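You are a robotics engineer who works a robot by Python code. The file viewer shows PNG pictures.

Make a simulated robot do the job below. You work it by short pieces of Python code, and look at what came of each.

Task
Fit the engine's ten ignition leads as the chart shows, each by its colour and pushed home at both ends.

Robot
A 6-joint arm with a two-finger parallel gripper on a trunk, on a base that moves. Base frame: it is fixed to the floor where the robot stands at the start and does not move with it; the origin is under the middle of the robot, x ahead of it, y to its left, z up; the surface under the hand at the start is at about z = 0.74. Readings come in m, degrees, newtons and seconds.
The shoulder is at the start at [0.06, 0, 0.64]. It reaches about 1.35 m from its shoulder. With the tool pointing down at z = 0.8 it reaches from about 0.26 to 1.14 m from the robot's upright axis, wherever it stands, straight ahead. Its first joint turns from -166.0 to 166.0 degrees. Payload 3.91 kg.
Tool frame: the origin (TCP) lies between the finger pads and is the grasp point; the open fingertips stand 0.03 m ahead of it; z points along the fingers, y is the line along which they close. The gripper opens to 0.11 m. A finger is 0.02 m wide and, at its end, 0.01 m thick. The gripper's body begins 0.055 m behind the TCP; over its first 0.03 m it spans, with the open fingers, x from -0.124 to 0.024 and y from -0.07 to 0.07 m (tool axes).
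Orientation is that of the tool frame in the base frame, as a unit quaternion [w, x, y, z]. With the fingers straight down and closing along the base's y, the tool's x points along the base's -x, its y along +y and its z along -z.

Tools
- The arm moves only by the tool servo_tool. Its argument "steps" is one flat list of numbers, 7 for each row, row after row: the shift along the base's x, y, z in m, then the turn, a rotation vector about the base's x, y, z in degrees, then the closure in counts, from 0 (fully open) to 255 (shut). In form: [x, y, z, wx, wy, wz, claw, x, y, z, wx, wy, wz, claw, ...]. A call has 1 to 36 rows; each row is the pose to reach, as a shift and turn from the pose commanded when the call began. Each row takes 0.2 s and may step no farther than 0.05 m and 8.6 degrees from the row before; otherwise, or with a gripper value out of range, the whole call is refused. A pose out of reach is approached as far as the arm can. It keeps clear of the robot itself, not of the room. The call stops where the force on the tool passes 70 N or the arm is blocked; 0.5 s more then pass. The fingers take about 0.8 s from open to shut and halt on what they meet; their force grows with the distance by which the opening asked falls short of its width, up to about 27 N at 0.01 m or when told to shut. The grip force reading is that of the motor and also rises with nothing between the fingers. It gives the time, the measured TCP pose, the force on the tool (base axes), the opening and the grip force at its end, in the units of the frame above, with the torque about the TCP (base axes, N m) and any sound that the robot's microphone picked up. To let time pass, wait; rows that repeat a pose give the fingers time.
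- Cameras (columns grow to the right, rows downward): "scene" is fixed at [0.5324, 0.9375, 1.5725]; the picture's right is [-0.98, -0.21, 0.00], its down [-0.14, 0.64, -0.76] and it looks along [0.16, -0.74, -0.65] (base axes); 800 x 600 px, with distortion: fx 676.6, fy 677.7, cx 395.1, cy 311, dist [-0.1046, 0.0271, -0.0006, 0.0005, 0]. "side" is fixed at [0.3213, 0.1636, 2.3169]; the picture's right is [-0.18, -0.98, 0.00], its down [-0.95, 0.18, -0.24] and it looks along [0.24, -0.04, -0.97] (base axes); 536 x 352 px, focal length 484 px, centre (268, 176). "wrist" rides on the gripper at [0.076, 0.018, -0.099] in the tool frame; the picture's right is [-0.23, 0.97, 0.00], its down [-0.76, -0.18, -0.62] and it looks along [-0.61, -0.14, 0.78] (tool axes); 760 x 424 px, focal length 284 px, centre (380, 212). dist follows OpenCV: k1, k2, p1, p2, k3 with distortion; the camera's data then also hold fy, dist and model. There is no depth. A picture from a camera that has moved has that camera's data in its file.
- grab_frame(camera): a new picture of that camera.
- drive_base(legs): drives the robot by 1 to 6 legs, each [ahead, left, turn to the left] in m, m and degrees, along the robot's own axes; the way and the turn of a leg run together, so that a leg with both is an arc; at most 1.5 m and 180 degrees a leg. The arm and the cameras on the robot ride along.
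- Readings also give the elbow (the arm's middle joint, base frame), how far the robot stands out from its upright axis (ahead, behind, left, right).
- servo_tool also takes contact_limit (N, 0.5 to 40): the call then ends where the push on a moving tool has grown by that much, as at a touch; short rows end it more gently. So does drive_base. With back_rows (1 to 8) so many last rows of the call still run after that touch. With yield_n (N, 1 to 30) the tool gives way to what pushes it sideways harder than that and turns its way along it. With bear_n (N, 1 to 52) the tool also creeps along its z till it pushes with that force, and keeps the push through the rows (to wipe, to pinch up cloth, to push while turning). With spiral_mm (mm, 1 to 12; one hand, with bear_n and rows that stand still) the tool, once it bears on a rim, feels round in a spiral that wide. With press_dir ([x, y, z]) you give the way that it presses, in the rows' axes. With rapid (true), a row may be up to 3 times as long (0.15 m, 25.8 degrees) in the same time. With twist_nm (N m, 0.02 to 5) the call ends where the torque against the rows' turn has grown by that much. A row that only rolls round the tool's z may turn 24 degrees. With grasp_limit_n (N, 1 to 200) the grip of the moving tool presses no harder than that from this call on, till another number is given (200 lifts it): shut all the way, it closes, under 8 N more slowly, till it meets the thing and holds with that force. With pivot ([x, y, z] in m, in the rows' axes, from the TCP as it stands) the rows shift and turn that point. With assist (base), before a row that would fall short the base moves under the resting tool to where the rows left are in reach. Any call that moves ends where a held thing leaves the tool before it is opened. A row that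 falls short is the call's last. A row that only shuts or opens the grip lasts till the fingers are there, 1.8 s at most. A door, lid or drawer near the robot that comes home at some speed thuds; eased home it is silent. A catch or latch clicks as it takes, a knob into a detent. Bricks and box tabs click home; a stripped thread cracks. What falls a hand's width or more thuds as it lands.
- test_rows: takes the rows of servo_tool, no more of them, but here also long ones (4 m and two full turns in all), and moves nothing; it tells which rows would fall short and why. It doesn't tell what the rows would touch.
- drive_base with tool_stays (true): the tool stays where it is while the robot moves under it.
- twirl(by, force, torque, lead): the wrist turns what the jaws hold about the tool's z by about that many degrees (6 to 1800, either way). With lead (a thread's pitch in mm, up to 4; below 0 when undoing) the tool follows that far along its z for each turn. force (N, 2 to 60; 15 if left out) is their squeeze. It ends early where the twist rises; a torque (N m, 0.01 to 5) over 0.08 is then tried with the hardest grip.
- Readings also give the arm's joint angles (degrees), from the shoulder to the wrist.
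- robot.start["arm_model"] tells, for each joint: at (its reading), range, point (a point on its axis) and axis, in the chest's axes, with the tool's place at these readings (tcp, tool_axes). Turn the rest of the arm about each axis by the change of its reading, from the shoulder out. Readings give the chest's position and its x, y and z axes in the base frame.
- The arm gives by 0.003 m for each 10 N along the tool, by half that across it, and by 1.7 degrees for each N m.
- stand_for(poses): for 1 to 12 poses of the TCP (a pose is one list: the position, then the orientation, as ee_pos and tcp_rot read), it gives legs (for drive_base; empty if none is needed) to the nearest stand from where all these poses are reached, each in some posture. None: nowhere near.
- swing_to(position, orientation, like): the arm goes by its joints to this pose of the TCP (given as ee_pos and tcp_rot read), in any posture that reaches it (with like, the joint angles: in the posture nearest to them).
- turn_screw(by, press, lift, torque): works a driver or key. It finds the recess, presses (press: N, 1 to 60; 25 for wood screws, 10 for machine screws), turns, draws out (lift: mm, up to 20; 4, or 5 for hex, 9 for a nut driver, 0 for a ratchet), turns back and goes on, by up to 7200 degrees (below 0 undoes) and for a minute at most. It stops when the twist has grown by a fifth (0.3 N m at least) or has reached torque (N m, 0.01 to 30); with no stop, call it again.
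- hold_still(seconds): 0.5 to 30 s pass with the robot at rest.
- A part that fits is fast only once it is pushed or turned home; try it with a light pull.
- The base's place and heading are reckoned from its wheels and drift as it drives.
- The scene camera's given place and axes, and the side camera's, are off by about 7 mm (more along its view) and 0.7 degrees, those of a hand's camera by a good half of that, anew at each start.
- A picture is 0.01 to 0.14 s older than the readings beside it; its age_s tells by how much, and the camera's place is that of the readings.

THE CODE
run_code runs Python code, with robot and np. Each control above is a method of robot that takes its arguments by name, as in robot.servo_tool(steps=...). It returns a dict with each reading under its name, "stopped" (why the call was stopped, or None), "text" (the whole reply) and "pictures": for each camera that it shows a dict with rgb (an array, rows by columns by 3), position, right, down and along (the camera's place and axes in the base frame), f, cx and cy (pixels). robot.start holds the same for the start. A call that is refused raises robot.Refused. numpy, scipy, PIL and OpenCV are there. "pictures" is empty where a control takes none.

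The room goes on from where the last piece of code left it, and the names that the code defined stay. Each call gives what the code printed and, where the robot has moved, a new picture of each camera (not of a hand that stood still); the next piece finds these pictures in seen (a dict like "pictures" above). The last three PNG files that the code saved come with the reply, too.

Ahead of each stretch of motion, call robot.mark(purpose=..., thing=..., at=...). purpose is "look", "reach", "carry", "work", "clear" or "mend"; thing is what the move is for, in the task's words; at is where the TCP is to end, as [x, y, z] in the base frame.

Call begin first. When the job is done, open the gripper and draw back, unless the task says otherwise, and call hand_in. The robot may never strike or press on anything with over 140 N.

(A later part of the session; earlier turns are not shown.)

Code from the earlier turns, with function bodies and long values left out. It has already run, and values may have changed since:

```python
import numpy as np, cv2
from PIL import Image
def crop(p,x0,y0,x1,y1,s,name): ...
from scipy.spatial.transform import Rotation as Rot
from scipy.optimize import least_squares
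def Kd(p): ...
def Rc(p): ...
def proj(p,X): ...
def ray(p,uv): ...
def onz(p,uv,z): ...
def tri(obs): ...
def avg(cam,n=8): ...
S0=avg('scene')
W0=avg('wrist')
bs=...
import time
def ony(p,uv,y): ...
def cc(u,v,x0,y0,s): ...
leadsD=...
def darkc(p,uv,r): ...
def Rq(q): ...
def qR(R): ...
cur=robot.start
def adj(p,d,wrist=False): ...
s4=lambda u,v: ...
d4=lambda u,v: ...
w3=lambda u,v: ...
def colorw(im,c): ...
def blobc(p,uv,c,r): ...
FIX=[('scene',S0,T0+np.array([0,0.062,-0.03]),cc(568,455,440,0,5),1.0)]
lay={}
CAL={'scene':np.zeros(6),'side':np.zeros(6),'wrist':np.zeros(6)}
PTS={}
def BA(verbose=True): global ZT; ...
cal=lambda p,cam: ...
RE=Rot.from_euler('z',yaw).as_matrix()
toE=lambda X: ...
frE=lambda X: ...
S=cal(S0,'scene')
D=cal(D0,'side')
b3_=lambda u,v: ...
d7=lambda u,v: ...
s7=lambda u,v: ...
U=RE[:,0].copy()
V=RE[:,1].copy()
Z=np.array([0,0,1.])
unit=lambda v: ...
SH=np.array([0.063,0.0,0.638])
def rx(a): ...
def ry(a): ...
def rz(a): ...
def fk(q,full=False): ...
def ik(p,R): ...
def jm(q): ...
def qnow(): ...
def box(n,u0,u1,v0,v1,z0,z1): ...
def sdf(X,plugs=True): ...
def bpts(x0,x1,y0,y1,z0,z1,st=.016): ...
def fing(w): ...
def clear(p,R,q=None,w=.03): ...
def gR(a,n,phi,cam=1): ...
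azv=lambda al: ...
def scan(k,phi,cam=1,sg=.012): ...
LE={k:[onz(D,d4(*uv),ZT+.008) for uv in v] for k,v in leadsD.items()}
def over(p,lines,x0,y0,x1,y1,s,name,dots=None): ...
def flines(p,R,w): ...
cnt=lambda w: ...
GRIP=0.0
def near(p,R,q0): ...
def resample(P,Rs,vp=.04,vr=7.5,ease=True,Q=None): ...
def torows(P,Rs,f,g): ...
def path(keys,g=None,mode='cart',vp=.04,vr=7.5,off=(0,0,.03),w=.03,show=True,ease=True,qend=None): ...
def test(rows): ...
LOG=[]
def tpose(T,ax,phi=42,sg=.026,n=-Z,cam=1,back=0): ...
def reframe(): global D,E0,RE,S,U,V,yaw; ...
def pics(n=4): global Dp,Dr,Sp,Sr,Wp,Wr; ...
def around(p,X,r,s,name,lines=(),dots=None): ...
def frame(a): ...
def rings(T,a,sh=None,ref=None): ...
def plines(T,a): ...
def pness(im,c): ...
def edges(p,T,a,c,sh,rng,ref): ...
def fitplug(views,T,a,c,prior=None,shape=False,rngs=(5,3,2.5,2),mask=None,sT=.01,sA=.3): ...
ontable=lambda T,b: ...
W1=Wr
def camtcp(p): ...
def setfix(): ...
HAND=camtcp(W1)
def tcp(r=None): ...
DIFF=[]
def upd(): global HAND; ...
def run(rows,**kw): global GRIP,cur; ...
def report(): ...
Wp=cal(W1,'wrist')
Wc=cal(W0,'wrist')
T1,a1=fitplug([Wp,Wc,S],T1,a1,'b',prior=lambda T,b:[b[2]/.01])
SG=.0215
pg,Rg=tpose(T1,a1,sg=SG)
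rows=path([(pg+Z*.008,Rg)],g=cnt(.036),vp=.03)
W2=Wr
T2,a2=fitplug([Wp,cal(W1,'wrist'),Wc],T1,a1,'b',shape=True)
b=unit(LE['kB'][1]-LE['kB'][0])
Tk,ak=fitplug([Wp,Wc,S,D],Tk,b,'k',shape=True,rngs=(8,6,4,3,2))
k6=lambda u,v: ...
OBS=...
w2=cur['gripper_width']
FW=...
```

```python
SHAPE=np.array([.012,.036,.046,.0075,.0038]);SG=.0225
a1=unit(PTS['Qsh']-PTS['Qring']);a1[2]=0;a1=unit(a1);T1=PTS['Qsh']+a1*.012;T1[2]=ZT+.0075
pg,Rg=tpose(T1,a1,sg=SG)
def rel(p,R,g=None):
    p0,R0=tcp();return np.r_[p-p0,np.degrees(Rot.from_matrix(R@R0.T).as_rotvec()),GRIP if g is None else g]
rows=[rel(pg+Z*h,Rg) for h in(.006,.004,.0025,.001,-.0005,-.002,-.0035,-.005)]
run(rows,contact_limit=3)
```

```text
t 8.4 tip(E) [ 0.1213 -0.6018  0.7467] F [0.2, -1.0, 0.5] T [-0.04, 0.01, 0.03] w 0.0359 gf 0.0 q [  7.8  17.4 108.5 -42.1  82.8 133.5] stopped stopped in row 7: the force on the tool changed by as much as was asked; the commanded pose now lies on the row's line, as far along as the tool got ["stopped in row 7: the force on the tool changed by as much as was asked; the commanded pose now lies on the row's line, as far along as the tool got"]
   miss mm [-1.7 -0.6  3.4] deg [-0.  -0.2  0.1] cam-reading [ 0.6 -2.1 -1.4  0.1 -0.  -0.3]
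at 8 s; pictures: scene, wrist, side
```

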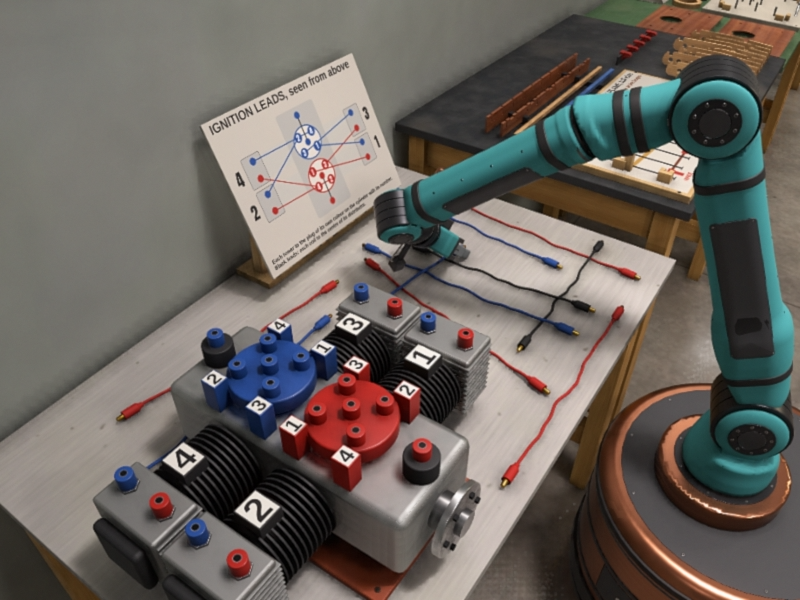

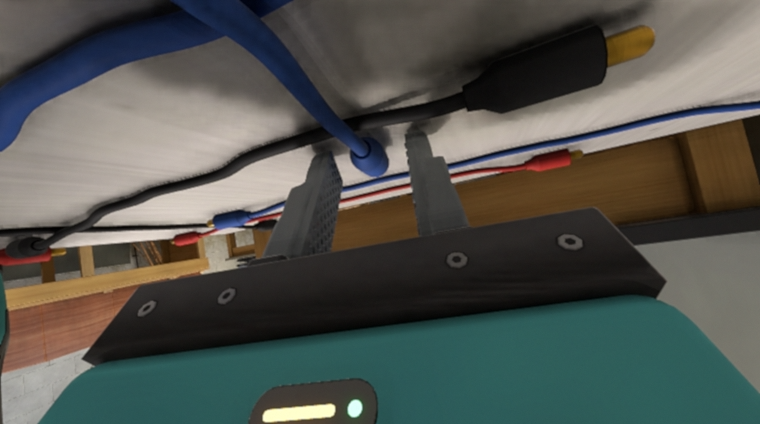

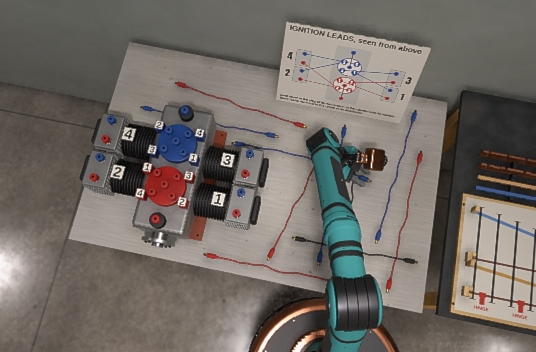

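```python
pics();W3=Wr
run([[0,0,.0003,0,0,0,255]])
pics();W4=Wr
ca=around(Wp,T1-a1*.025,50,9,'a.png',lines=plines(T1,a1)+flines(*tcp(),cur['gripper_width']))
p,R=tcp();print('in hand',R.T@(T1-p),R.T@a1)
```

```text
t 9.2 tip(E) [ 0.1214 -0.6012  0.7472] F [-1.9, 0.4, 1.5] T [-0.02, 0.07, -0.04] w 0.0147 gf 26.7 q [  7.8  17.5 108.5 -42.1  83.  133.4] stopped None []
   miss mm [0.3 0.5 0.2] deg [-0.1  0.2  0. ] cam-reading [-0.2 -1.3 -0.2  0.1 -0.2 -0. ]
a.png crop 323 110 9
in hand [-0.0153  0.001   0.0454] [-0.6683 -0.0015  0.7439]
at 9 s; pictures: scene, wrist, side, a.png
```

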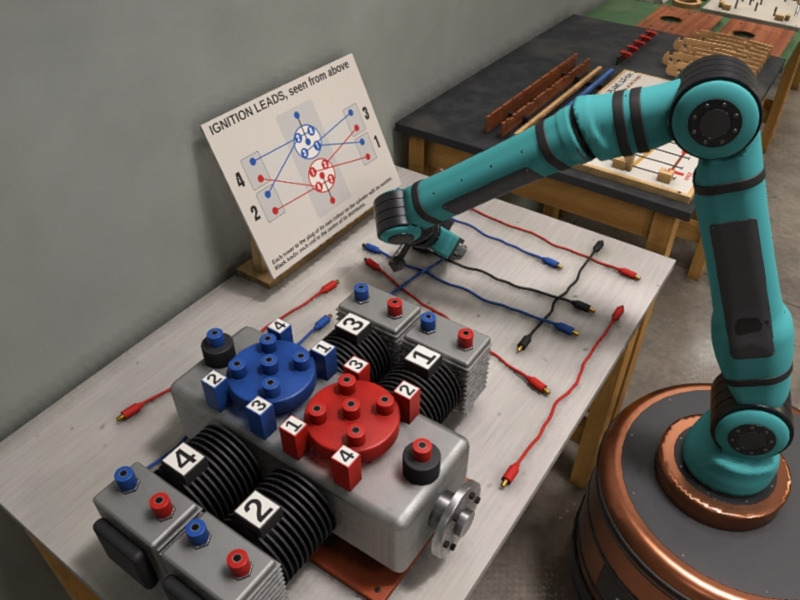

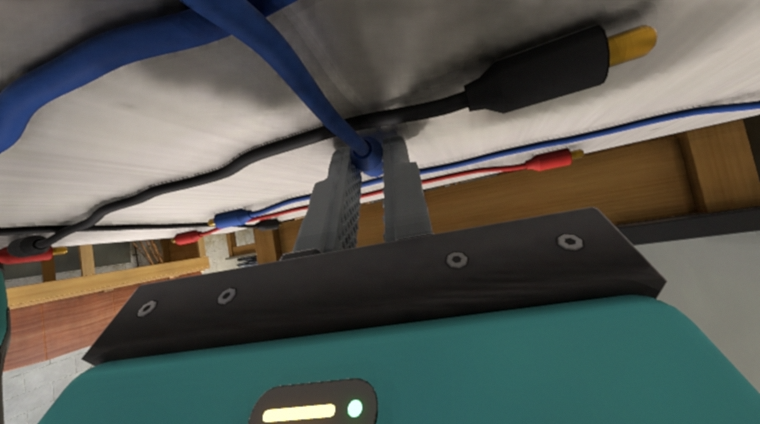

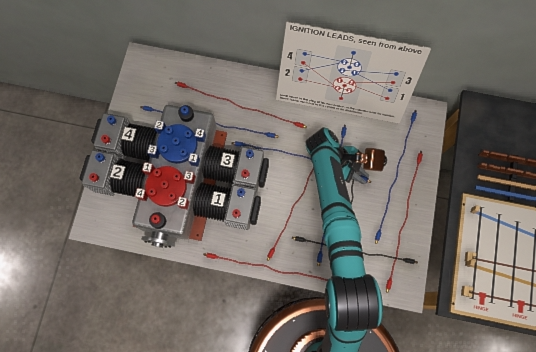

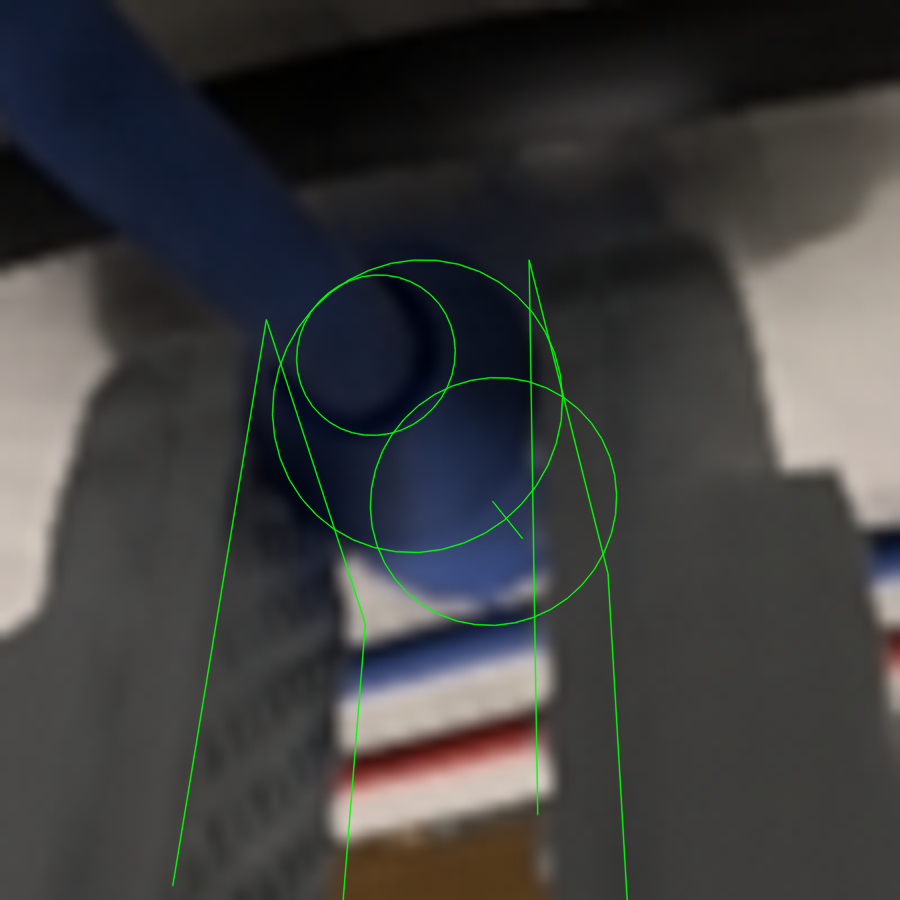

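```python
INH=(np.array([-.0148,0,.0459]),np.array([-np.sin(np.radians(42)),0,np.cos(np.radians(42))]))  # pin tip and axis in tool axes
def down(tipE,al,phi=42,cam=1):
    R=gR(-Z,azv(al),phi,cam);return frE(tipE)-R[:,2]*.03,R
p,R=tcp()
k1=(p+Z*.05+V*.005,R)
k3=down([.17,-.42,1.21],60)
Rm=gR(unit(a1-Z*1.0),unit(-Z-a1),42);k2=(frE([.15,-.52,1.0])-Rm[:,2]*.03,Rm)
rows=path([k1,k2,k3],g=255);test(rows)
Rb=gR(-Z,azv(-50),42)
robot.mark(purpose='carry',thing='blue ignition lead to blue tower 2',at=[float(x) for x in PTS['B2']+Z*.01-Rb[:,2]*.03])
run(rows);pics();W5=Wr;S5=Sr
ca=around(Wp,tcp()[0]+tcp()[1]@INH[0],50,9,'a.png',lines=plines(tcp()[0]+tcp()[1]@INH[0],tcp()[1]@INH[1]))
cb=around(Sp,tcp()[0],70,8,'b.png',lines=plines(tcp()[0]+tcp()[1]@INH[0],tcp()[1]@INH[1]))
```

```text
rows 16 joint margin 27 min|J6| 77 end [ 18.   3.  75.  34.  77. 124.] hand 0.014 cam/table @0% fingers -0.001 table @0%
every row is in reach
t 12.9 tip(E) [ 0.1709 -0.4174  1.2106] F [0.2, 0.4, -0.7] T [0.0, -0.01, 0.02] w 0.0146 gf 26.9 q [ 17.8   3.2  74.8  34.6  77.4 124.4] stopped None []
   miss mm [1.8 1.8 0.4] deg [ 0.5 -0.1  0.1] cam-reading [ 0.8  1.3 -0.8  0.4 -0.2  0.2]
a.png crop 329 118 9
b.png crop 328 0 8
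at 15 s; pictures: scene, wrist, side, a.png, b.png
```

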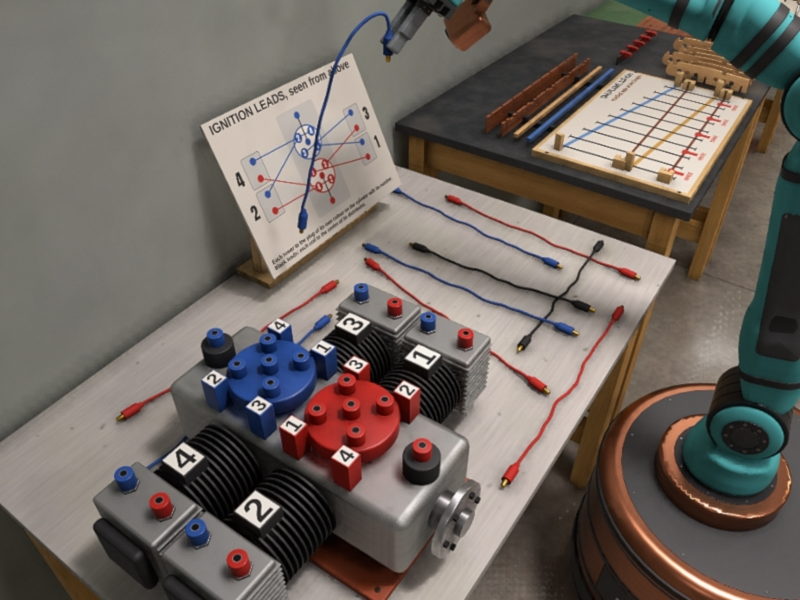

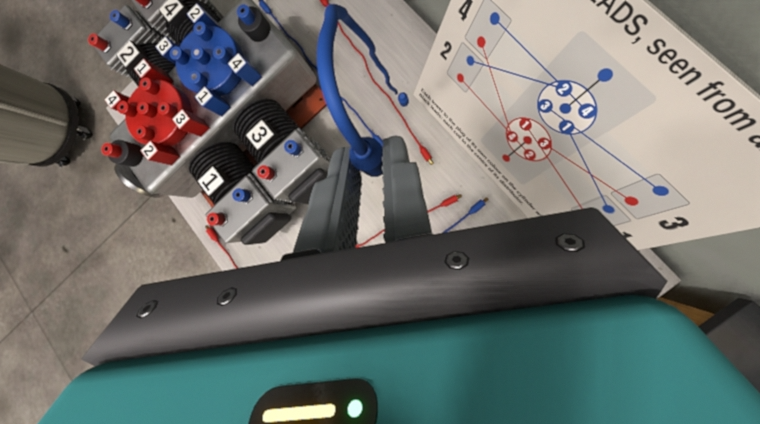

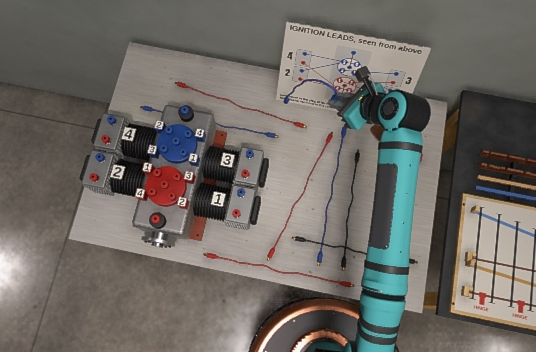

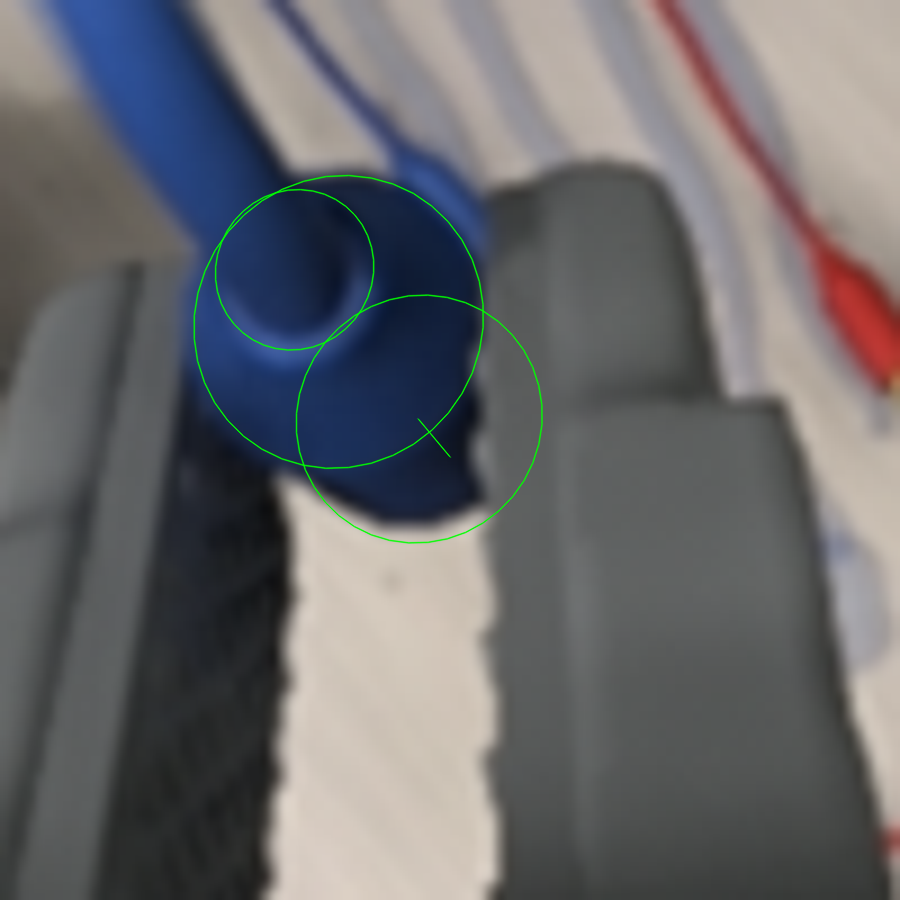

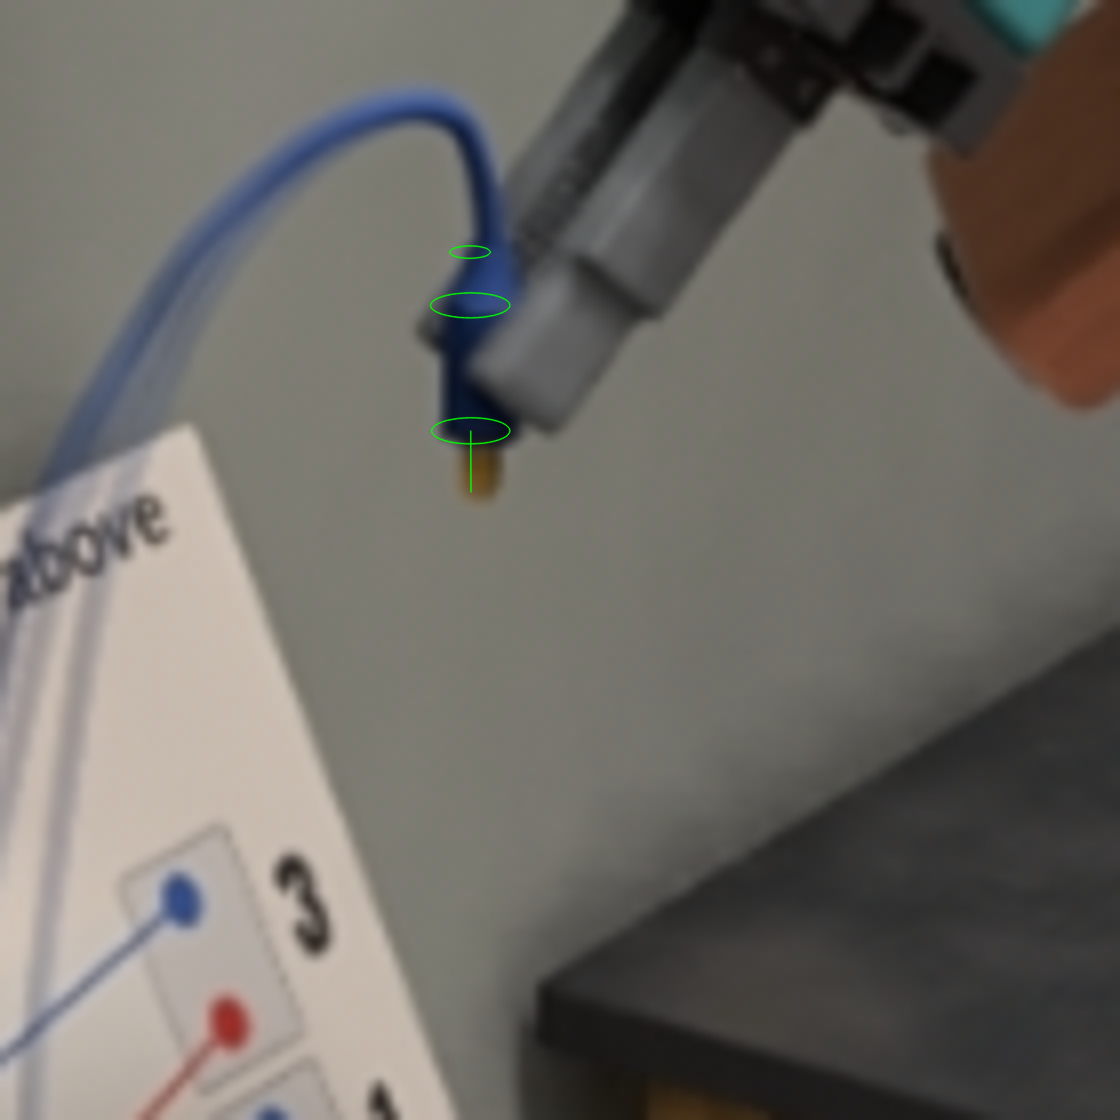

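```python
JIT={}
def cal(p,cam):
    q=adj(p,CAL[cam])
    return adj(q,JIT[id(p)]) if id(p) in JIT else q
HFIX=[('scene',S5,W5,INH[0]-INH[1]*.012,cc(481,434,328,0,8),.8),('scene',S0,W0,np.array([0,.062,.03]),cc(568,455,440,0,5),1.2)]
def BA(verbose=True):
    global ZT,PAD
    names=sorted({o[0] for o in OBS}); idx={n:i for i,n in enumerate(names)}
    for n in names:
        if n not in PTS:
            ob=[(cal(o[2],o[1]),o[3]) for o in OBS if o[0]==n];PTS[n]=tri(ob)[0] if len(ob)>1 else onz(*ob[0],.745)
    groups={}
    for j,o in enumerate(OBS): groups.setdefault(id(o[2]),[]).append(j)
    wi=[i for i,js in groups.items() if OBS[js[0]][1]=='wrist'];nw=len(wi)
    x0=np.r_[CAL['scene'],CAL['side'],CAL['wrist'],ZT,.942,.912,.001,np.concatenate([JIT.get(i,np.zeros(6)) for i in wi]),np.concatenate([PTS[n] for n in names])]
    sig=np.array([o[4] for o in OBS])[:,None];UV=np.array([o[3] for o in OBS]);gi={i:[idx[OBS[j][0]] for j in js] for i,js in groups.items()}
    def res(x,split=False):
        C={'scene':x[:6],'side':x[6:12],'wrist':x[12:18]};zt,zd,zh,pad=x[18:22];J=x[22:22+6*nw].reshape(-1,6);X=x[22+6*nw:].reshape(-1,3)
        e=np.zeros((len(OBS),2))
        for i,js in groups.items():
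            o=OBS[js[0]];q=adj(o[2],C[o[1]])
            if i in wi:q=adj(q,J[wi.index(i)])
            e[js]=proj(q,X[gi[i]])-UV[js]
        ef=[]
        qw=adj(W0,C['wrist']);a,b=camtcp(W0)
        ef=proj(qw,np.array([a+b@(np.array(Xf)+[0,np.sign(Xf[1])*pad,0]) for p,Xf,uv in FW]))-np.array([f[2] for f in FW])
        eh=np.array([(proj(adj(p,C[cam]),camtcp(wp)[0]+camtcp(wp)[1]@Xf)[0]-uv)/s for cam,p,wp,Xf,uv,s in HFIX])
        if split: return e,ef,eh
        r=[(e/sig).ravel(),ef.ravel()/1.2,eh.ravel(),(J/np.r_[[.0008]*3,[np.radians(.15)]*3]).ravel()]
        for cam,k in(('scene',1),('side',1),('wrist',.55)): r.append(C[cam]/(k*np.r_[.006,.006,.012,[np.radians(.6)]*3]))
        z=[(zt-.740)/.0007,(pad-.0005)/.001]
        for n in names:
            h=X[idx[n],2]
            if n[0]=='P': z.append((h-zt-.0075)/.0007)
            elif n[0]=='T': z.append((h-zt)/.0003)
            elif n in lay: z.append((h-zd)/.0002)
            elif len(n)==2 and n[0] in'rb': z.append((h-zh)/.0002)
        r.append(z);return np.concatenate(r)
    s=least_squares(res,x0,x_scale=.001,loss='soft_l1',f_scale=2,max_nfev=30);x=s.x
    CAL.update(scene=x[:6],side=x[6:12],wrist=x[12:18]);ZT=x[18];PAD=x[21]
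    for k,i in enumerate(wi):JIT[i]=x[22+6*k:28+6*k]
    for n in names: PTS[n]=x[22+6*nw:].reshape(-1,3)[idx[n]]
    e,ef,eh=res(x,True)
    if verbose:
        for c in CAL: print(c,np.round(CAL[c][:3]*1000,1),np.round(np.degrees(CAL[c][3:]),2))
        print('z',x[18:22],'cost %.1f'%s.cost,'n',len(OBS),'fing rms',np.sqrt((ef**2).mean()),'hfix',np.round(eh.ravel(),1))
        print('jit',[np.round(JIT[i][:3]*1000,1) for i in wi[-5:]])
        for o,q in zip(OBS,e):
            if np.abs(q).max()>2.5*o[4]: print('  off',o[0],o[1],q)
    reframe();return s
def addsock(raw,keys,sig=.5,tol=6,add=True):
    p=cal(raw,'wrist');out={}
    for k in keys:
        u=proj(p,PTS[k])[0];dep=(PTS[k]-p['position'])@p['along'];r=max(2.,.0045*284/dep)
        if not(8<u[0]<752 and 8<u[1]<416): continue
        try: v=darkc(raw,u,r*1.5);v=darkc(raw,v,r)
        except Exception: continue
        if v is None or not np.isfinite(v).all() or np.linalg.norm(v-u)>tol: print(k,'miss');continue
        out[k]=v;print(k,np.round(v,1),np.round(v-u,1))
        if add: OBS.append((k,'wrist',raw,v,sig))
    return out
o=addsock(W5,list(bs),add=False)
im=np.array(Image.fromarray(W5['rgb'][0:250,70:330]).resize((1300,1250),Image.BICUBIC))
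for k,v in o.items(): cv2.drawMarker(im,tuple(int(round(t)) for t in (v+.5-[70,0])*5-.5),(0,255,0),cv2.MARKER_CROSS,9,1)
Image.fromarray(im).save('a.png')
```

```text
B4 [218.7  51.6] [-1.5 -1.7]
B2 [199.1  27.6] [-1.4 -1.6]
BC miss
B1 [194.   76.9] [-1.3 -1.2]
B3 miss
Bcoil [242.4  10.5] [-1.5 -1.5]
R3 [162.9 107.6] [-1.2 -1.6]
R1 [144.7  83.5] [-1.2 -1.3]
RC [142.2 107.3] [-1.  -1.4]
R2 [139.5 131.2] [-1.  -1.5]
R4 [121.9 106.9] [-1.  -1.3]
Rcoil [106.2 148.6] [-0.6 -1.4]
b3 [289.8 145.9] [-1.7 -2.2]
r3 [262.6 171.2] [-1.3 -2. ]
b1 [237.7 194.5] [-1.2 -2. ]
r1 [211.7 218.6] [-1. -2.]
b2 [114.1  15.3] [-1.  -0.9]
r2 [92.3 38.8] [-0.8 -0.9]
at 15 s; pictures: a.png
```

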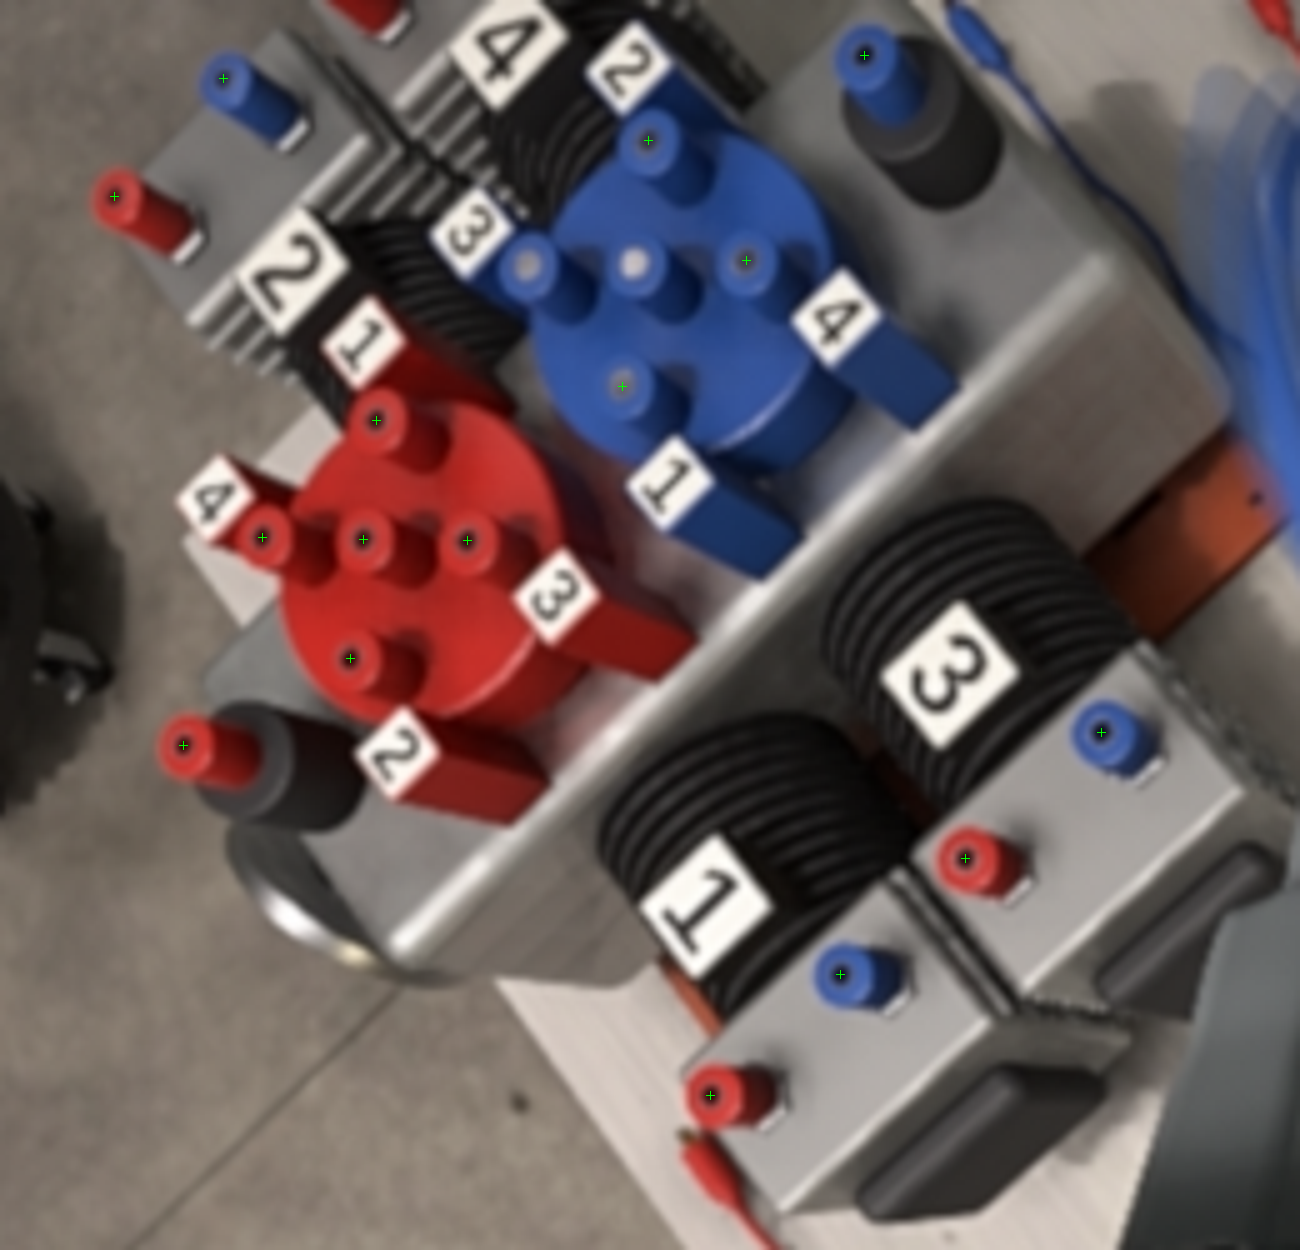

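```python
for k,v in o.items():
    if k not in('B1','B4'): OBS.append((k,'wrist',W5,v,.4))
t0=time.time();BA();print(time.time()-t0,PTS['B2'])
def hold(Ttip,al,inh=None,lean=None):
    """TCP pose that puts the held pin's tip at Ttip, pointing down, fingers heading to azimuth al"""
    t,a=INH if inh is None else inh
    y=unit(np.array([0,1.,0])-a*a[1]);n=np.cross(y,a);n*=np.sign(n[2]);A=np.c_[a,n,np.cross(a,n)]
    aw=-Z if lean is None else unit(lean);nw=unit(azv(al)-aw*(azv(al)@aw));R=np.c_[aw,nw,np.cross(aw,nw)]@A.T
    return np.array(Ttip)-R@t,R
keys=[hold(frE([.07,-.35,1.17]),0),hold(frE([0,-.25,1.12]),-50),hold(frE([.05,-.10,1.05]),-52),hold(PTS['B2']+Z*.03,-52)]
rows=path(keys,g=255,vp=.035,vr=7);test(rows)
```

```text
scene [ 3.2  0.4 14.4] [-0.63  0.29  0.1 ]
side [ 0.5 -1.9  3.3] [-0.59 -0.28  0.01]
wrist [3.9 7.4 2.6] [ 0.08  0.06 -0.39]
z [0.7403 0.9442 0.9145 0.001 ] cost 27.5 n 108 fing rms 0.8864368307768427 hfix [ 0.5  0.3 -0.7  0.1]
jit [array([0.4, 0.5, 0. ]), array([-0.2, -1.1, -0.2]), array([-0.1,  0. ,  0.6]), array([ 0. ,  0.1, -0.2])]
E0 [0.7679 0.3687 0.    ] -22.239487019527072
2.937514066696167 [0.8693 0.3592 0.9442]
rows 28 joint margin -110 min|J6| 58 end [-34.  35.  53. -41. 104. 282.] hand 0.057 copper/post @97% fingers 0.045 B2 @100%
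would fall short: row 7, 8, 9, 10, 11, 12, 13, 14, 15, 16, 17, 18, 19, 20, 21, 22, 23, 24, 25, 26, 27, 28 (row 7: joint 6 at its end (1 is at the shoulder); short by 0.017 m and 7.0 degrees; another posture of the arm reaches the last pose; with assist the robot looks for a place from which the rows are in reach)
at 19 s; pictures: scene, wrist, side
```

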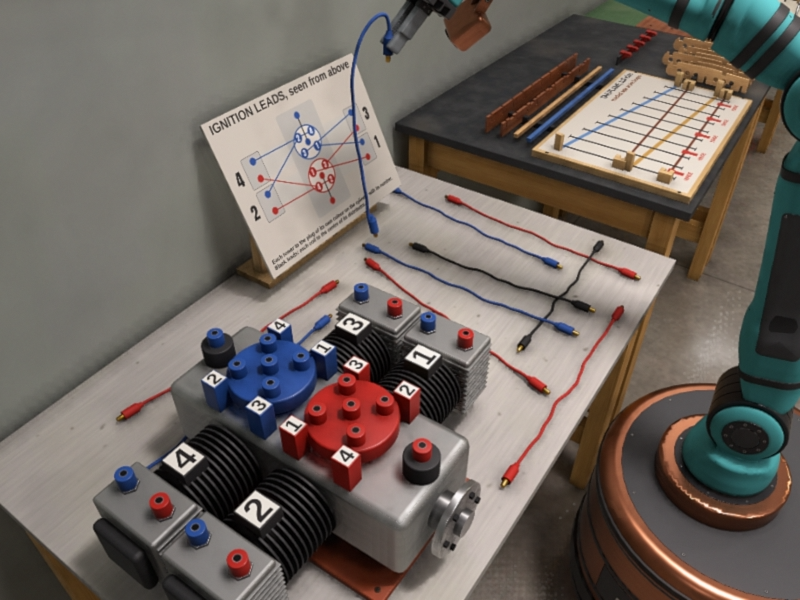

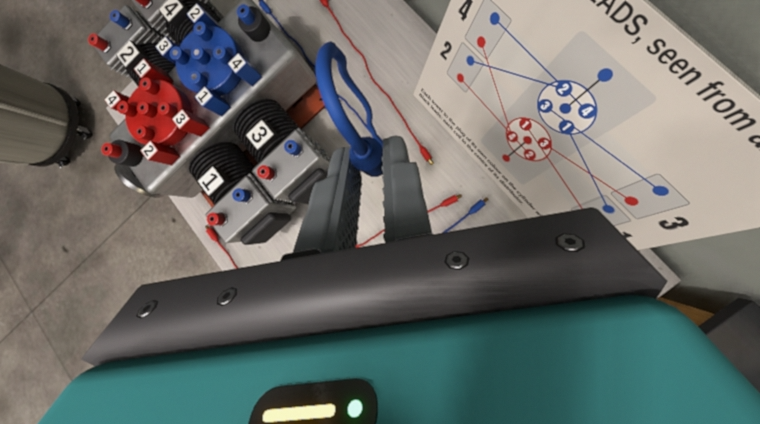

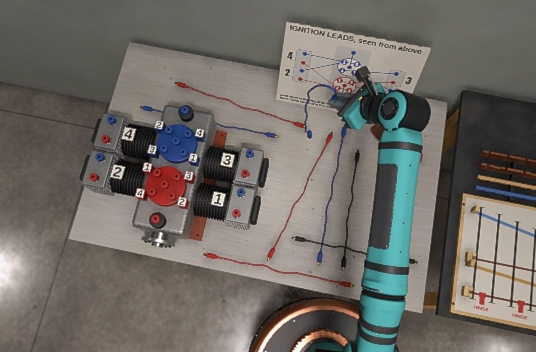

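```python
Wp5=cal(W5,'wrist');print('bin',toE(onz(Wp5,(85,120),0)),toE(onz(Wp5,(50,160),0)),'base',toE([0,0,0]),'shoulder',toE(SH))
SH0=SH.copy();LE={k:[onz(D,d4(*uv),ZT+.008) for uv in v] for k,v in leadsD.items()}
def rng(k,phi,cam=1,sg=.0105):
    out=[]
    for al in range(-180,180,15):
        R=gR(-Z,azv(al),phi,cam);p=PTS[k]+Z*sg-R[:,2]*.03;s=ik(p,R)
        if s and jm(s[0])>4: out.append('%d:%.0f'%(al,clear(p,R,s[0])[0]*1000))
    print(k,phi,' '.join(out))
for dv in(.42,):
    SH=SH0+V*dv-U*.005;print('stand',dv)
    for k in('B2','B4','B3','B1','BC','R1','R3','R4','R2','RC'):rng(k,42)
    for k in('b4','r2','b3','r1','Bcoil','Rcoil'):rng(k,35)
    for k,(a,b) in LE.items():
        for i,(T,O) in enumerate(((a,b),(b,a))):
            ax=unit(T-O);R=gR(ax,-Z,42);p=T-ax*.0225-R[:,2]*.03
            print(k,i,toE(T)[:2],[(np.round(q),clear(p,R,q)[:2]) for q in ik(p,R)[:1]])
SH=SH0.copy()
```

```text
bin [-0.9497  1.2944  0.    ] [-1.2846  1.2759  0.    ] base [-0.5712 -0.6319  0.    ] shoulder [-0.5129 -0.608   0.638 ]
stand 0.42
B2 42 -105:32 -90:36 -75:31 -60:38 -45:21 -30:8 -15:0 0:-1 30:-4 45:-2 60:2 75:18 90:29 105:27 120:31 135:40 150:37
B4 42 -105:27 -90:29 -75:18 -60:2 -45:-2 -30:-4 -15:-6 0:-1 30:8 45:21 60:38 75:34 90:36 105:32 120:51 135:64
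B3 42 -105:32 -90:37 -75:31 -60:38 -45:22 -30:-2 -15:-2 0:-2 15:-6 30:-4 45:-1 60:13 75:18 90:29 105:18 120:13 135:12 150:5
B1 42 -105:18 -90:29 -75:18 -60:13 -45:-1 -30:-3 -15:-5 0:-2 30:-2 45:22 60:37 75:35 90:36 105:33 120:35 135:38 150:36
BC 42 -105:38 -90:38 -75:38 -60:22 -45:13 -30:3 -15:0 0:-1 30:3 45:13 60:22 75:38 90:38 105:38 120:37 135:38 150:30
R1 42 -105:35 -90:36 -75:33 -60:35 -45:38 -30:36 -15:15 0:5 15:2 30:6 45:12 60:13 75:18 90:29 105:18 120:13 135:-1 150:-4
R3 42 -120:13 -105:18 -90:29 -75:18 -60:13 -45:12 -30:6 -15:2 0:5 30:36 45:38 60:38 75:32 90:37 105:31 120:38 135:22 150:-2
R4 42 -105:35 -90:37 -75:32 -60:51 -45:63 -30:59 -15:50 0:41 15:37 45:40 60:31 75:27 90:29 105:18 120:2 135:-2 150:-3 165:-5
R2 42 -105:18 -90:29 -75:27 -60:31 -45:40 -30:37 -15:37 0:41 15:50 30:59 45:63 60:43 75:32 90:36 105:31 120:38 135:21 150:8
RC 42 -105:38 -90:38 -75:38 -60:37 -45:38 -30:30 -15:23 0:21 15:23 30:30 45:38 60:37 75:38 90:38 105:38 120:22 135:13 150:3
b4 35 -105:74 -90:87 -75:78 -60:69 -45:48 -30:29 -15:19 0:18 15:19 45:3 60:3 75:-11 90:-6 105:-5 120:13 135:36 150:46 165:72
r2 35 -180:18 -165:19 -150:29 -120:69 -105:78 -90:87 -75:88 -60:88 -45:88 -30:88 -15:88 0:88 15:71 30:45 60:-1 75:-3 90:-6 105:2 120:1 135:9 150:25 165:19
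b3 35 -165:71 -150:45 -135:32 -120:-1 -105:-3 -90:-6 -75:2 -60:1 -45:9 -30:26 -15:19 15:19 30:29 45:48 60:69 75:78 90:88 105:88 120:88 135:88 150:88 165:88
r1 35 -180:18 -165:19 -150:25 -135:3 -120:3 -105:-11 -90:-6 -75:-5 -60:13 -45:36 -30:46 -15:78 15:88 30:88 45:88 60:88 75:88 90:87 105:78 120:69 135:48 150:29 165:19
Bcoil 35 -120:76 -105:69 -90:54 -75:43 -60:37 -45:11 -30:10 -15:4 0:7 30:10 45:11 60:37 75:43 90:54 105:69 120:76 135:88 150:88
Rcoil 35 -180:7 -165:4 -150:10 -135:10 -120:37 -105:43 -90:54 -75:69 -60:76 -45:88 -30:88 -15:88 0:88 15:88 45:88 60:76 75:69 90:54 105:43 120:37 135:10 150:10 165:4
rA 0 [-0.229  -0.1347] [(array([  49.,  -17.,  146.,   42.,   80., -136.]), (np.float64(0.0156), 'cam/table'))]
rA 1 [-0.2284 -0.6204] [(array([ 61., -11., 142., -71.,  38., 106.]), (np.float64(0.0156), 'cam/table'))]
kA 0 [-0.1198 -0.4003] [(array([  68.,    8.,  122.,   31.,   89., -148.]), (np.float64(0.0156), 'cam/table'))]
kA 1 [-0.1127 -0.8167] [(array([ 69.,   9., 120., -71.,  32., 100.]), (np.float64(0.0156), 'cam/table'))]
kB 0 [-0.1877 -0.5792] [(array([ 58.,  14., 113., -28.,  93., 150.]), (np.float64(0.0156), 'cam/table'))]
kB 1 [ 0.22   -0.5619] [(array([ 57.,  15., 112.,  69.,  29., -93.]), (np.float64(0.0156), 'cam/table'))]
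bA 0 [-0.1895 -0.5009] [(array([ 53.,  11., 118., -22.,  95., 157.]), (np.float64(0.0156), 'cam/table'))]
bA 1 [ 0.2989 -0.5032] [(array([ 49.,  18., 108.,  65.,  21., -82.]), (np.float64(0.0156), 'cam/table'))]
rB 0 [-0.2054 -0.3387] [(array([ 44.,   5., 126.,  -5.,  97., 175.]), (np.float64(0.0145), 'body/cover1'))]
rB 1 [ 0.265  -0.4654] [(array([ 43.,  13., 115.,  47.,   6., -51.]), (np.float64(0.0156), 'cam/table'))]
bB 0 [-0.0827 -0.6706] [(array([ 61.,  28.,  93., -23., 102., 153.]), (np.float64(0.0156), 'cam/table'))]
bB 1 [ 0.4013 -0.7361] [(array([ 58.,  35.,  80.,  47.,  28., -63.]), (np.float64(-0.0096), 'body/chart'))]
rC 0 [-0.2282 -0.7274] [(array([ 71.,  22., 102., -31.,  94., 145.]), (np.float64(0.0156), 'cam/table'))]
rC 1 [ 0.2487 -0.7736] [(array([ 67.,  27.,  94.,  59.,  33., -83.]), (np.float64(0.0156), 'cam/table'))]
bC 0 [ 0.1538 -0.14  ] [(array([  35.,   16.,  111.,   51.,   72., -124.]), (np.float64(-0.0309), 'body/head3'))]
bC 1 [ 0.1188 -0.6253] [(array([ 43.,  18., 108., -60.,  56., 110.]), (np.float64(0.0156), 'cam/table'))]
bD 0 [0.2178 0.2007] [(array([   8.,   23.,  100.,   58.,   58., -108.]), (np.float64(-0.0621), 'arm/Bcoil'))]
bD 1 [ 0.2103 -0.2875] [(array([ 15.,  21., 103., -50.,  73., 121.]), (np.float64(-0.0409), 'wrist/case'))]
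rD 0 [0.3319 0.1068] [(array([  15.,   29.,   90.,   56.,   60., -104.]), (np.float64(-0.0008), 'arm/post'))]
rD 1 [ 0.265  -0.3764] [(array([ 22.,  28.,  93., -49.,  76., 118.]), (np.float64(-0.0182), 'body/chart'))]
at 19 s; pictures: none, as the robot has not moved
```

```python
rows=path([down([.05,-.40,1.32],80)],g=255,vp=.03);run(rows)
dv=V*.42-U*.006
hd=np.radians(cur['robot x, y, heading'][2]);leg=rz(-hd)@dv
cur=robot.drive_base(legs=[[float(leg[0]),float(leg[1]),0.0]]);print(cur['text']);upd();report()
```

```text
rows 7 joint margin 17 min|J6| 77 end [ 17.   1.  65.  41.  98. 117.] hand 0.151 arm/table @0% fingers 0.287 chart @0%
t 24.2 tip(E) [ 0.0495 -0.4023  1.3197] F [-0.3, -0.9, 0.1] T [0.0, 0.0, 0.02] w 0.0146 gf 27.0 q [ 16.7   0.9  65.   40.4  98.  117.2] stopped None []
   miss mm [-1.3 -1.9 -0.3] deg [-0.   0.1  0. ] cam-reading [-0.3  0.3 -0.3  0.1  0.2  0.1]
t: 27.1
ee_pos: [0.806, 0.3523, 1.3424]
tcp_rot: [-0.173, 0.818, 0.451, 0.313]
ft_force: [0.0, 0.2, -0.3]
ft_torque: [0.02, -0.02, 0.0]
gripper_width: 0.0146
grip_force: 27.7
joint angles: [16.8, 0.9, 0.0, 65.0, 40.5, 98.0, 117.2]
elbow: [0.2698, 0.3774, 1.2312]
robot x, y, heading: [0.157, 0.3918, 0.2]
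stands out: [0.688, 0.305, 0.305, 0.305]
chest position: [0.2151, 0.3901, 0.6379]
chest axes: [[1.0, 0.0025, -0.0028], [-0.0025, 1.0, 0.0008], [0.0028, -0.0008, 1.0]]
t 27.1 tip(E) [0.045 0.019 1.319] F [0.0, 0.2, -0.3] T [0.02, -0.02, 0.0] w 0.0146 gf 27.7 q [ 16.8   0.9  65.   40.5  98.  117.2] stopped None []
at 27 s; pictures: scene, wrist, side
```

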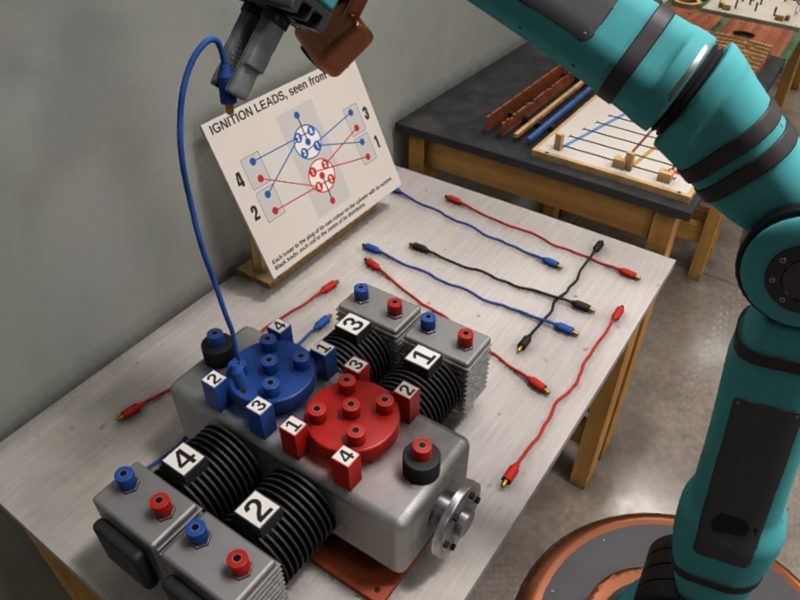

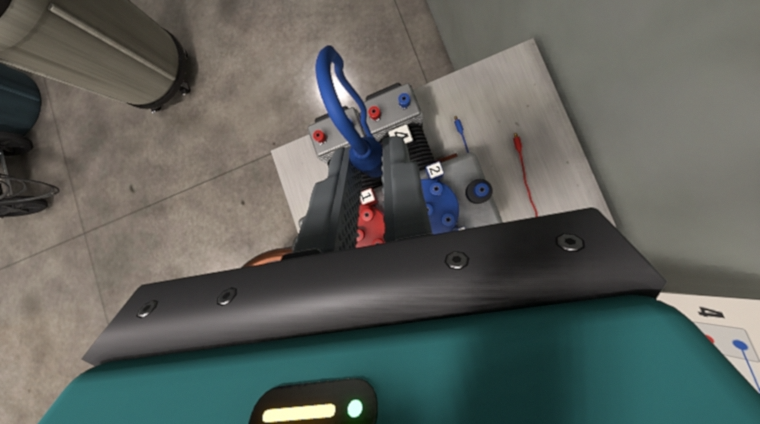

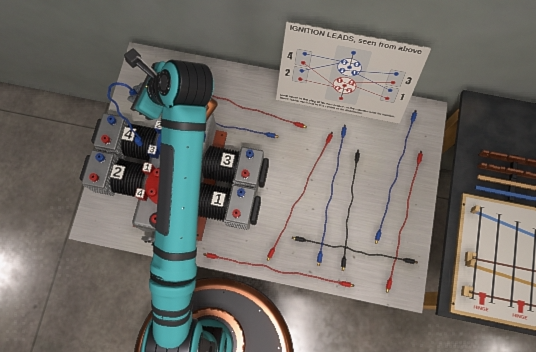

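```python
SH=np.array(cur['chest position'])+[0.001,0,0];HEAD=0.0
print(ik(*tcp()),qnow())
pics(2);W6=Wr;S6=Sr
OLD={id(p) for p in(W0,W1,W2,W3,W4,W5)};ODO=np.zeros(3);OC=np.array([.77,.37,0])
def odo(q,o):
    q=dict(q);R=rz(o[2]);q['position']=R@(q['position']-OC)+OC+[o[0],o[1],0]
    for k in('right','down','along'):q[k]=R@q[k]
    return q
def cal(p,cam):
    q=adj(p,CAL[cam])
    if id(p) in JIT:q=adj(q,JIT[id(p)])
    return odo(q,ODO) if cam!='wrist' or id(p) in OLD else q
def BA(verbose=True):
    global ZT,PAD,ODO
    names=sorted({o[0] for o in OBS}); idx={n:i for i,n in enumerate(names)}
    for n in names:
        if n not in PTS:
            ob=[(cal(o[2],o[1]),o[3]) for o in OBS if o[0]==n];PTS[n]=tri(ob)[0] if len(ob)>1 else onz(*ob[0],.745)
    groups={}
    for j,o in enumerate(OBS): groups.setdefault(id(o[2]),[]).append(j)
    wi=[i for i,js in groups.items() if OBS[js[0]][1]=='wrist'];nw=len(wi)
    x0=np.r_[CAL['scene'],CAL['side'],CAL['wrist'],ZT,PTS['BC'][2],PTS['b3'][2],.001,ODO,np.concatenate([JIT.get(i,np.zeros(6)) for i in wi]),np.concatenate([PTS[n] for n in names])]
    sig=np.array([o[4] for o in OBS])[:,None];UV=np.array([o[3] for o in OBS]);gi={i:[idx[OBS[j][0]] for j in js] for i,js in groups.items()}
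    def res(x,split=False):
        C={'scene':x[:6],'side':x[6:12],'wrist':x[12:18]};zt,zd,zh,pad=x[18:22];od=x[22:25];J=x[25:25+6*nw].reshape(-1,6);X=x[25+6*nw:].reshape(-1,3)
        e=np.zeros((len(OBS),2))
        for i,js in groups.items():
            o=OBS[js[0]];q=adj(o[2],C[o[1]])
            if i in wi:q=adj(q,J[wi.index(i)])
            if o[1]!='wrist' or i in OLD:q=odo(q,od)
            e[js]=proj(q,X[gi[i]])-UV[js]
        qw=adj(W0,C['wrist']);a,b=camtcp(W0)
        ef=proj(qw,np.array([a+b@(np.array(Xf)+[0,np.sign(Xf[1])*pad,0]) for p,Xf,uv in FW]))-np.array([f[2] for f in FW])
        eh=np.array([(proj(adj(p,C[cam]) if id(wp) in OLD else odo(adj(p,C[cam]),od),camtcp(wp)[0]+camtcp(wp)[1]@Xf)[0]-uv)/s for cam,p,wp,Xf,uv,s in HFIX])
        if split: return e,ef,eh
        r=[(e/sig).ravel(),ef.ravel()/1.2,eh.ravel(),(J/np.r_[[.0008]*3,[np.radians(.15)]*3]).ravel(),od/[.01,.01,.01]]
        for cam,k in(('scene',1),('side',1),('wrist',.55)): r.append(C[cam]/(k*np.r_[.006,.006,.012,[np.radians(.6)]*3]))
        z=[(zt-.740)/.0007,(pad-.0005)/.001]
        for n in names:
            h=X[idx[n],2]
            if n[0]=='P': z.append((h-zt-.0075)/.0007)
            elif n[0]=='T': z.append((h-zt)/.0003)
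            elif n in lay: z.append((h-zd)/.0002)
            elif len(n)==2 and n[0] in'rb': z.append((h-zh)/.0002)
        r.append(z);return np.concatenate(r)
    s=least_squares(res,x0,x_scale=.001,loss='soft_l1',f_scale=2,max_nfev=30);x=s.x
    CAL.update(scene=x[:6],side=x[6:12],wrist=x[12:18]);ZT=x[18];PAD=x[21];ODO=x[22:25]
    for k,i in enumerate(wi):JIT[i]=x[25+6*k:31+6*k]
    for n in names: PTS[n]=x[25+6*nw:].reshape(-1,3)[idx[n]]
    e,ef,eh=res(x,True)
    if verbose:
        for c in CAL: print(c,np.round(CAL[c][:3]*1000,1),np.round(np.degrees(CAL[c][3:]),2))
        print('z',x[18:22],'odo',ODO,'cost %.1f'%s.cost,'n',len(OBS),'fing rms %.2f'%np.sqrt((ef**2).mean()),'hfix',np.round(eh.ravel(),1))
        print('jit',[np.round(JIT[i][:3]*1000,1) for i in wi[-5:]])
        for o,q in zip(OBS,e):
            if np.abs(q).max()>2.5*o[4]: print('  off',o[0],o[1],q)
    reframe();return s
o=addsock(W6,['b4','r4','r2','B2','Bcoil','B4','R1','R3','BC'],add=False)
def showm(p,o,x0,y0,x1,y1,s,name):
    im=np.array(Image.fromarray(p['rgb'][y0:y1,x0:x1]).resize(((x1-x0)*s,(y1-y0)*s),Image.BICUBIC))
    for k,v in o.items(): cv2.drawMarker(im,tuple(int(round(t)) for t in (v+.5-[x0,y0])*s-.5),(0,255,0),cv2.MARKER_CROSS,9,1)
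    Image.fromarray(im).save(name)
showm(W6,o,300,80,510,255,6,'a.png')
def held(): p,R=tcp();return p+R@INH[0],R@INH[1]
cb=around(Sp,held()[0]-held()[1]*.02,45,10,'b.png',lines=plines(*held()))
```

```text
[array([ 16.5516,   1.2487,  65.048 ,  40.4687,  97.8125, 117.2779]), array([  16.5516,    1.2487,   65.048 , -139.5313,  -97.8125,  -62.7221])] [ 16.8   0.9  65.   40.5  98.  117.2]
b4 [403.4  97.8] [ 1.6 -1.6]
r4 [373.4 110.5] [ 1.6 -1.8]
r2 [317.2 134.6] [ 1.3 -1.7]
B2 [435.8 188.2] [ 1.3 -1.2]
Bcoil [481.5 189.1] [ 1.6 -1.2]
B4 [447.7 219.1] [ 1.2 -1.2]
R1 [366.2 214.4] [ 1.2 -1.4]
R3 [377.4 246. ] [1.5 0.1]
BC miss
b.png crop 180 48 10
at 32 s; pictures: a.png, b.png
```

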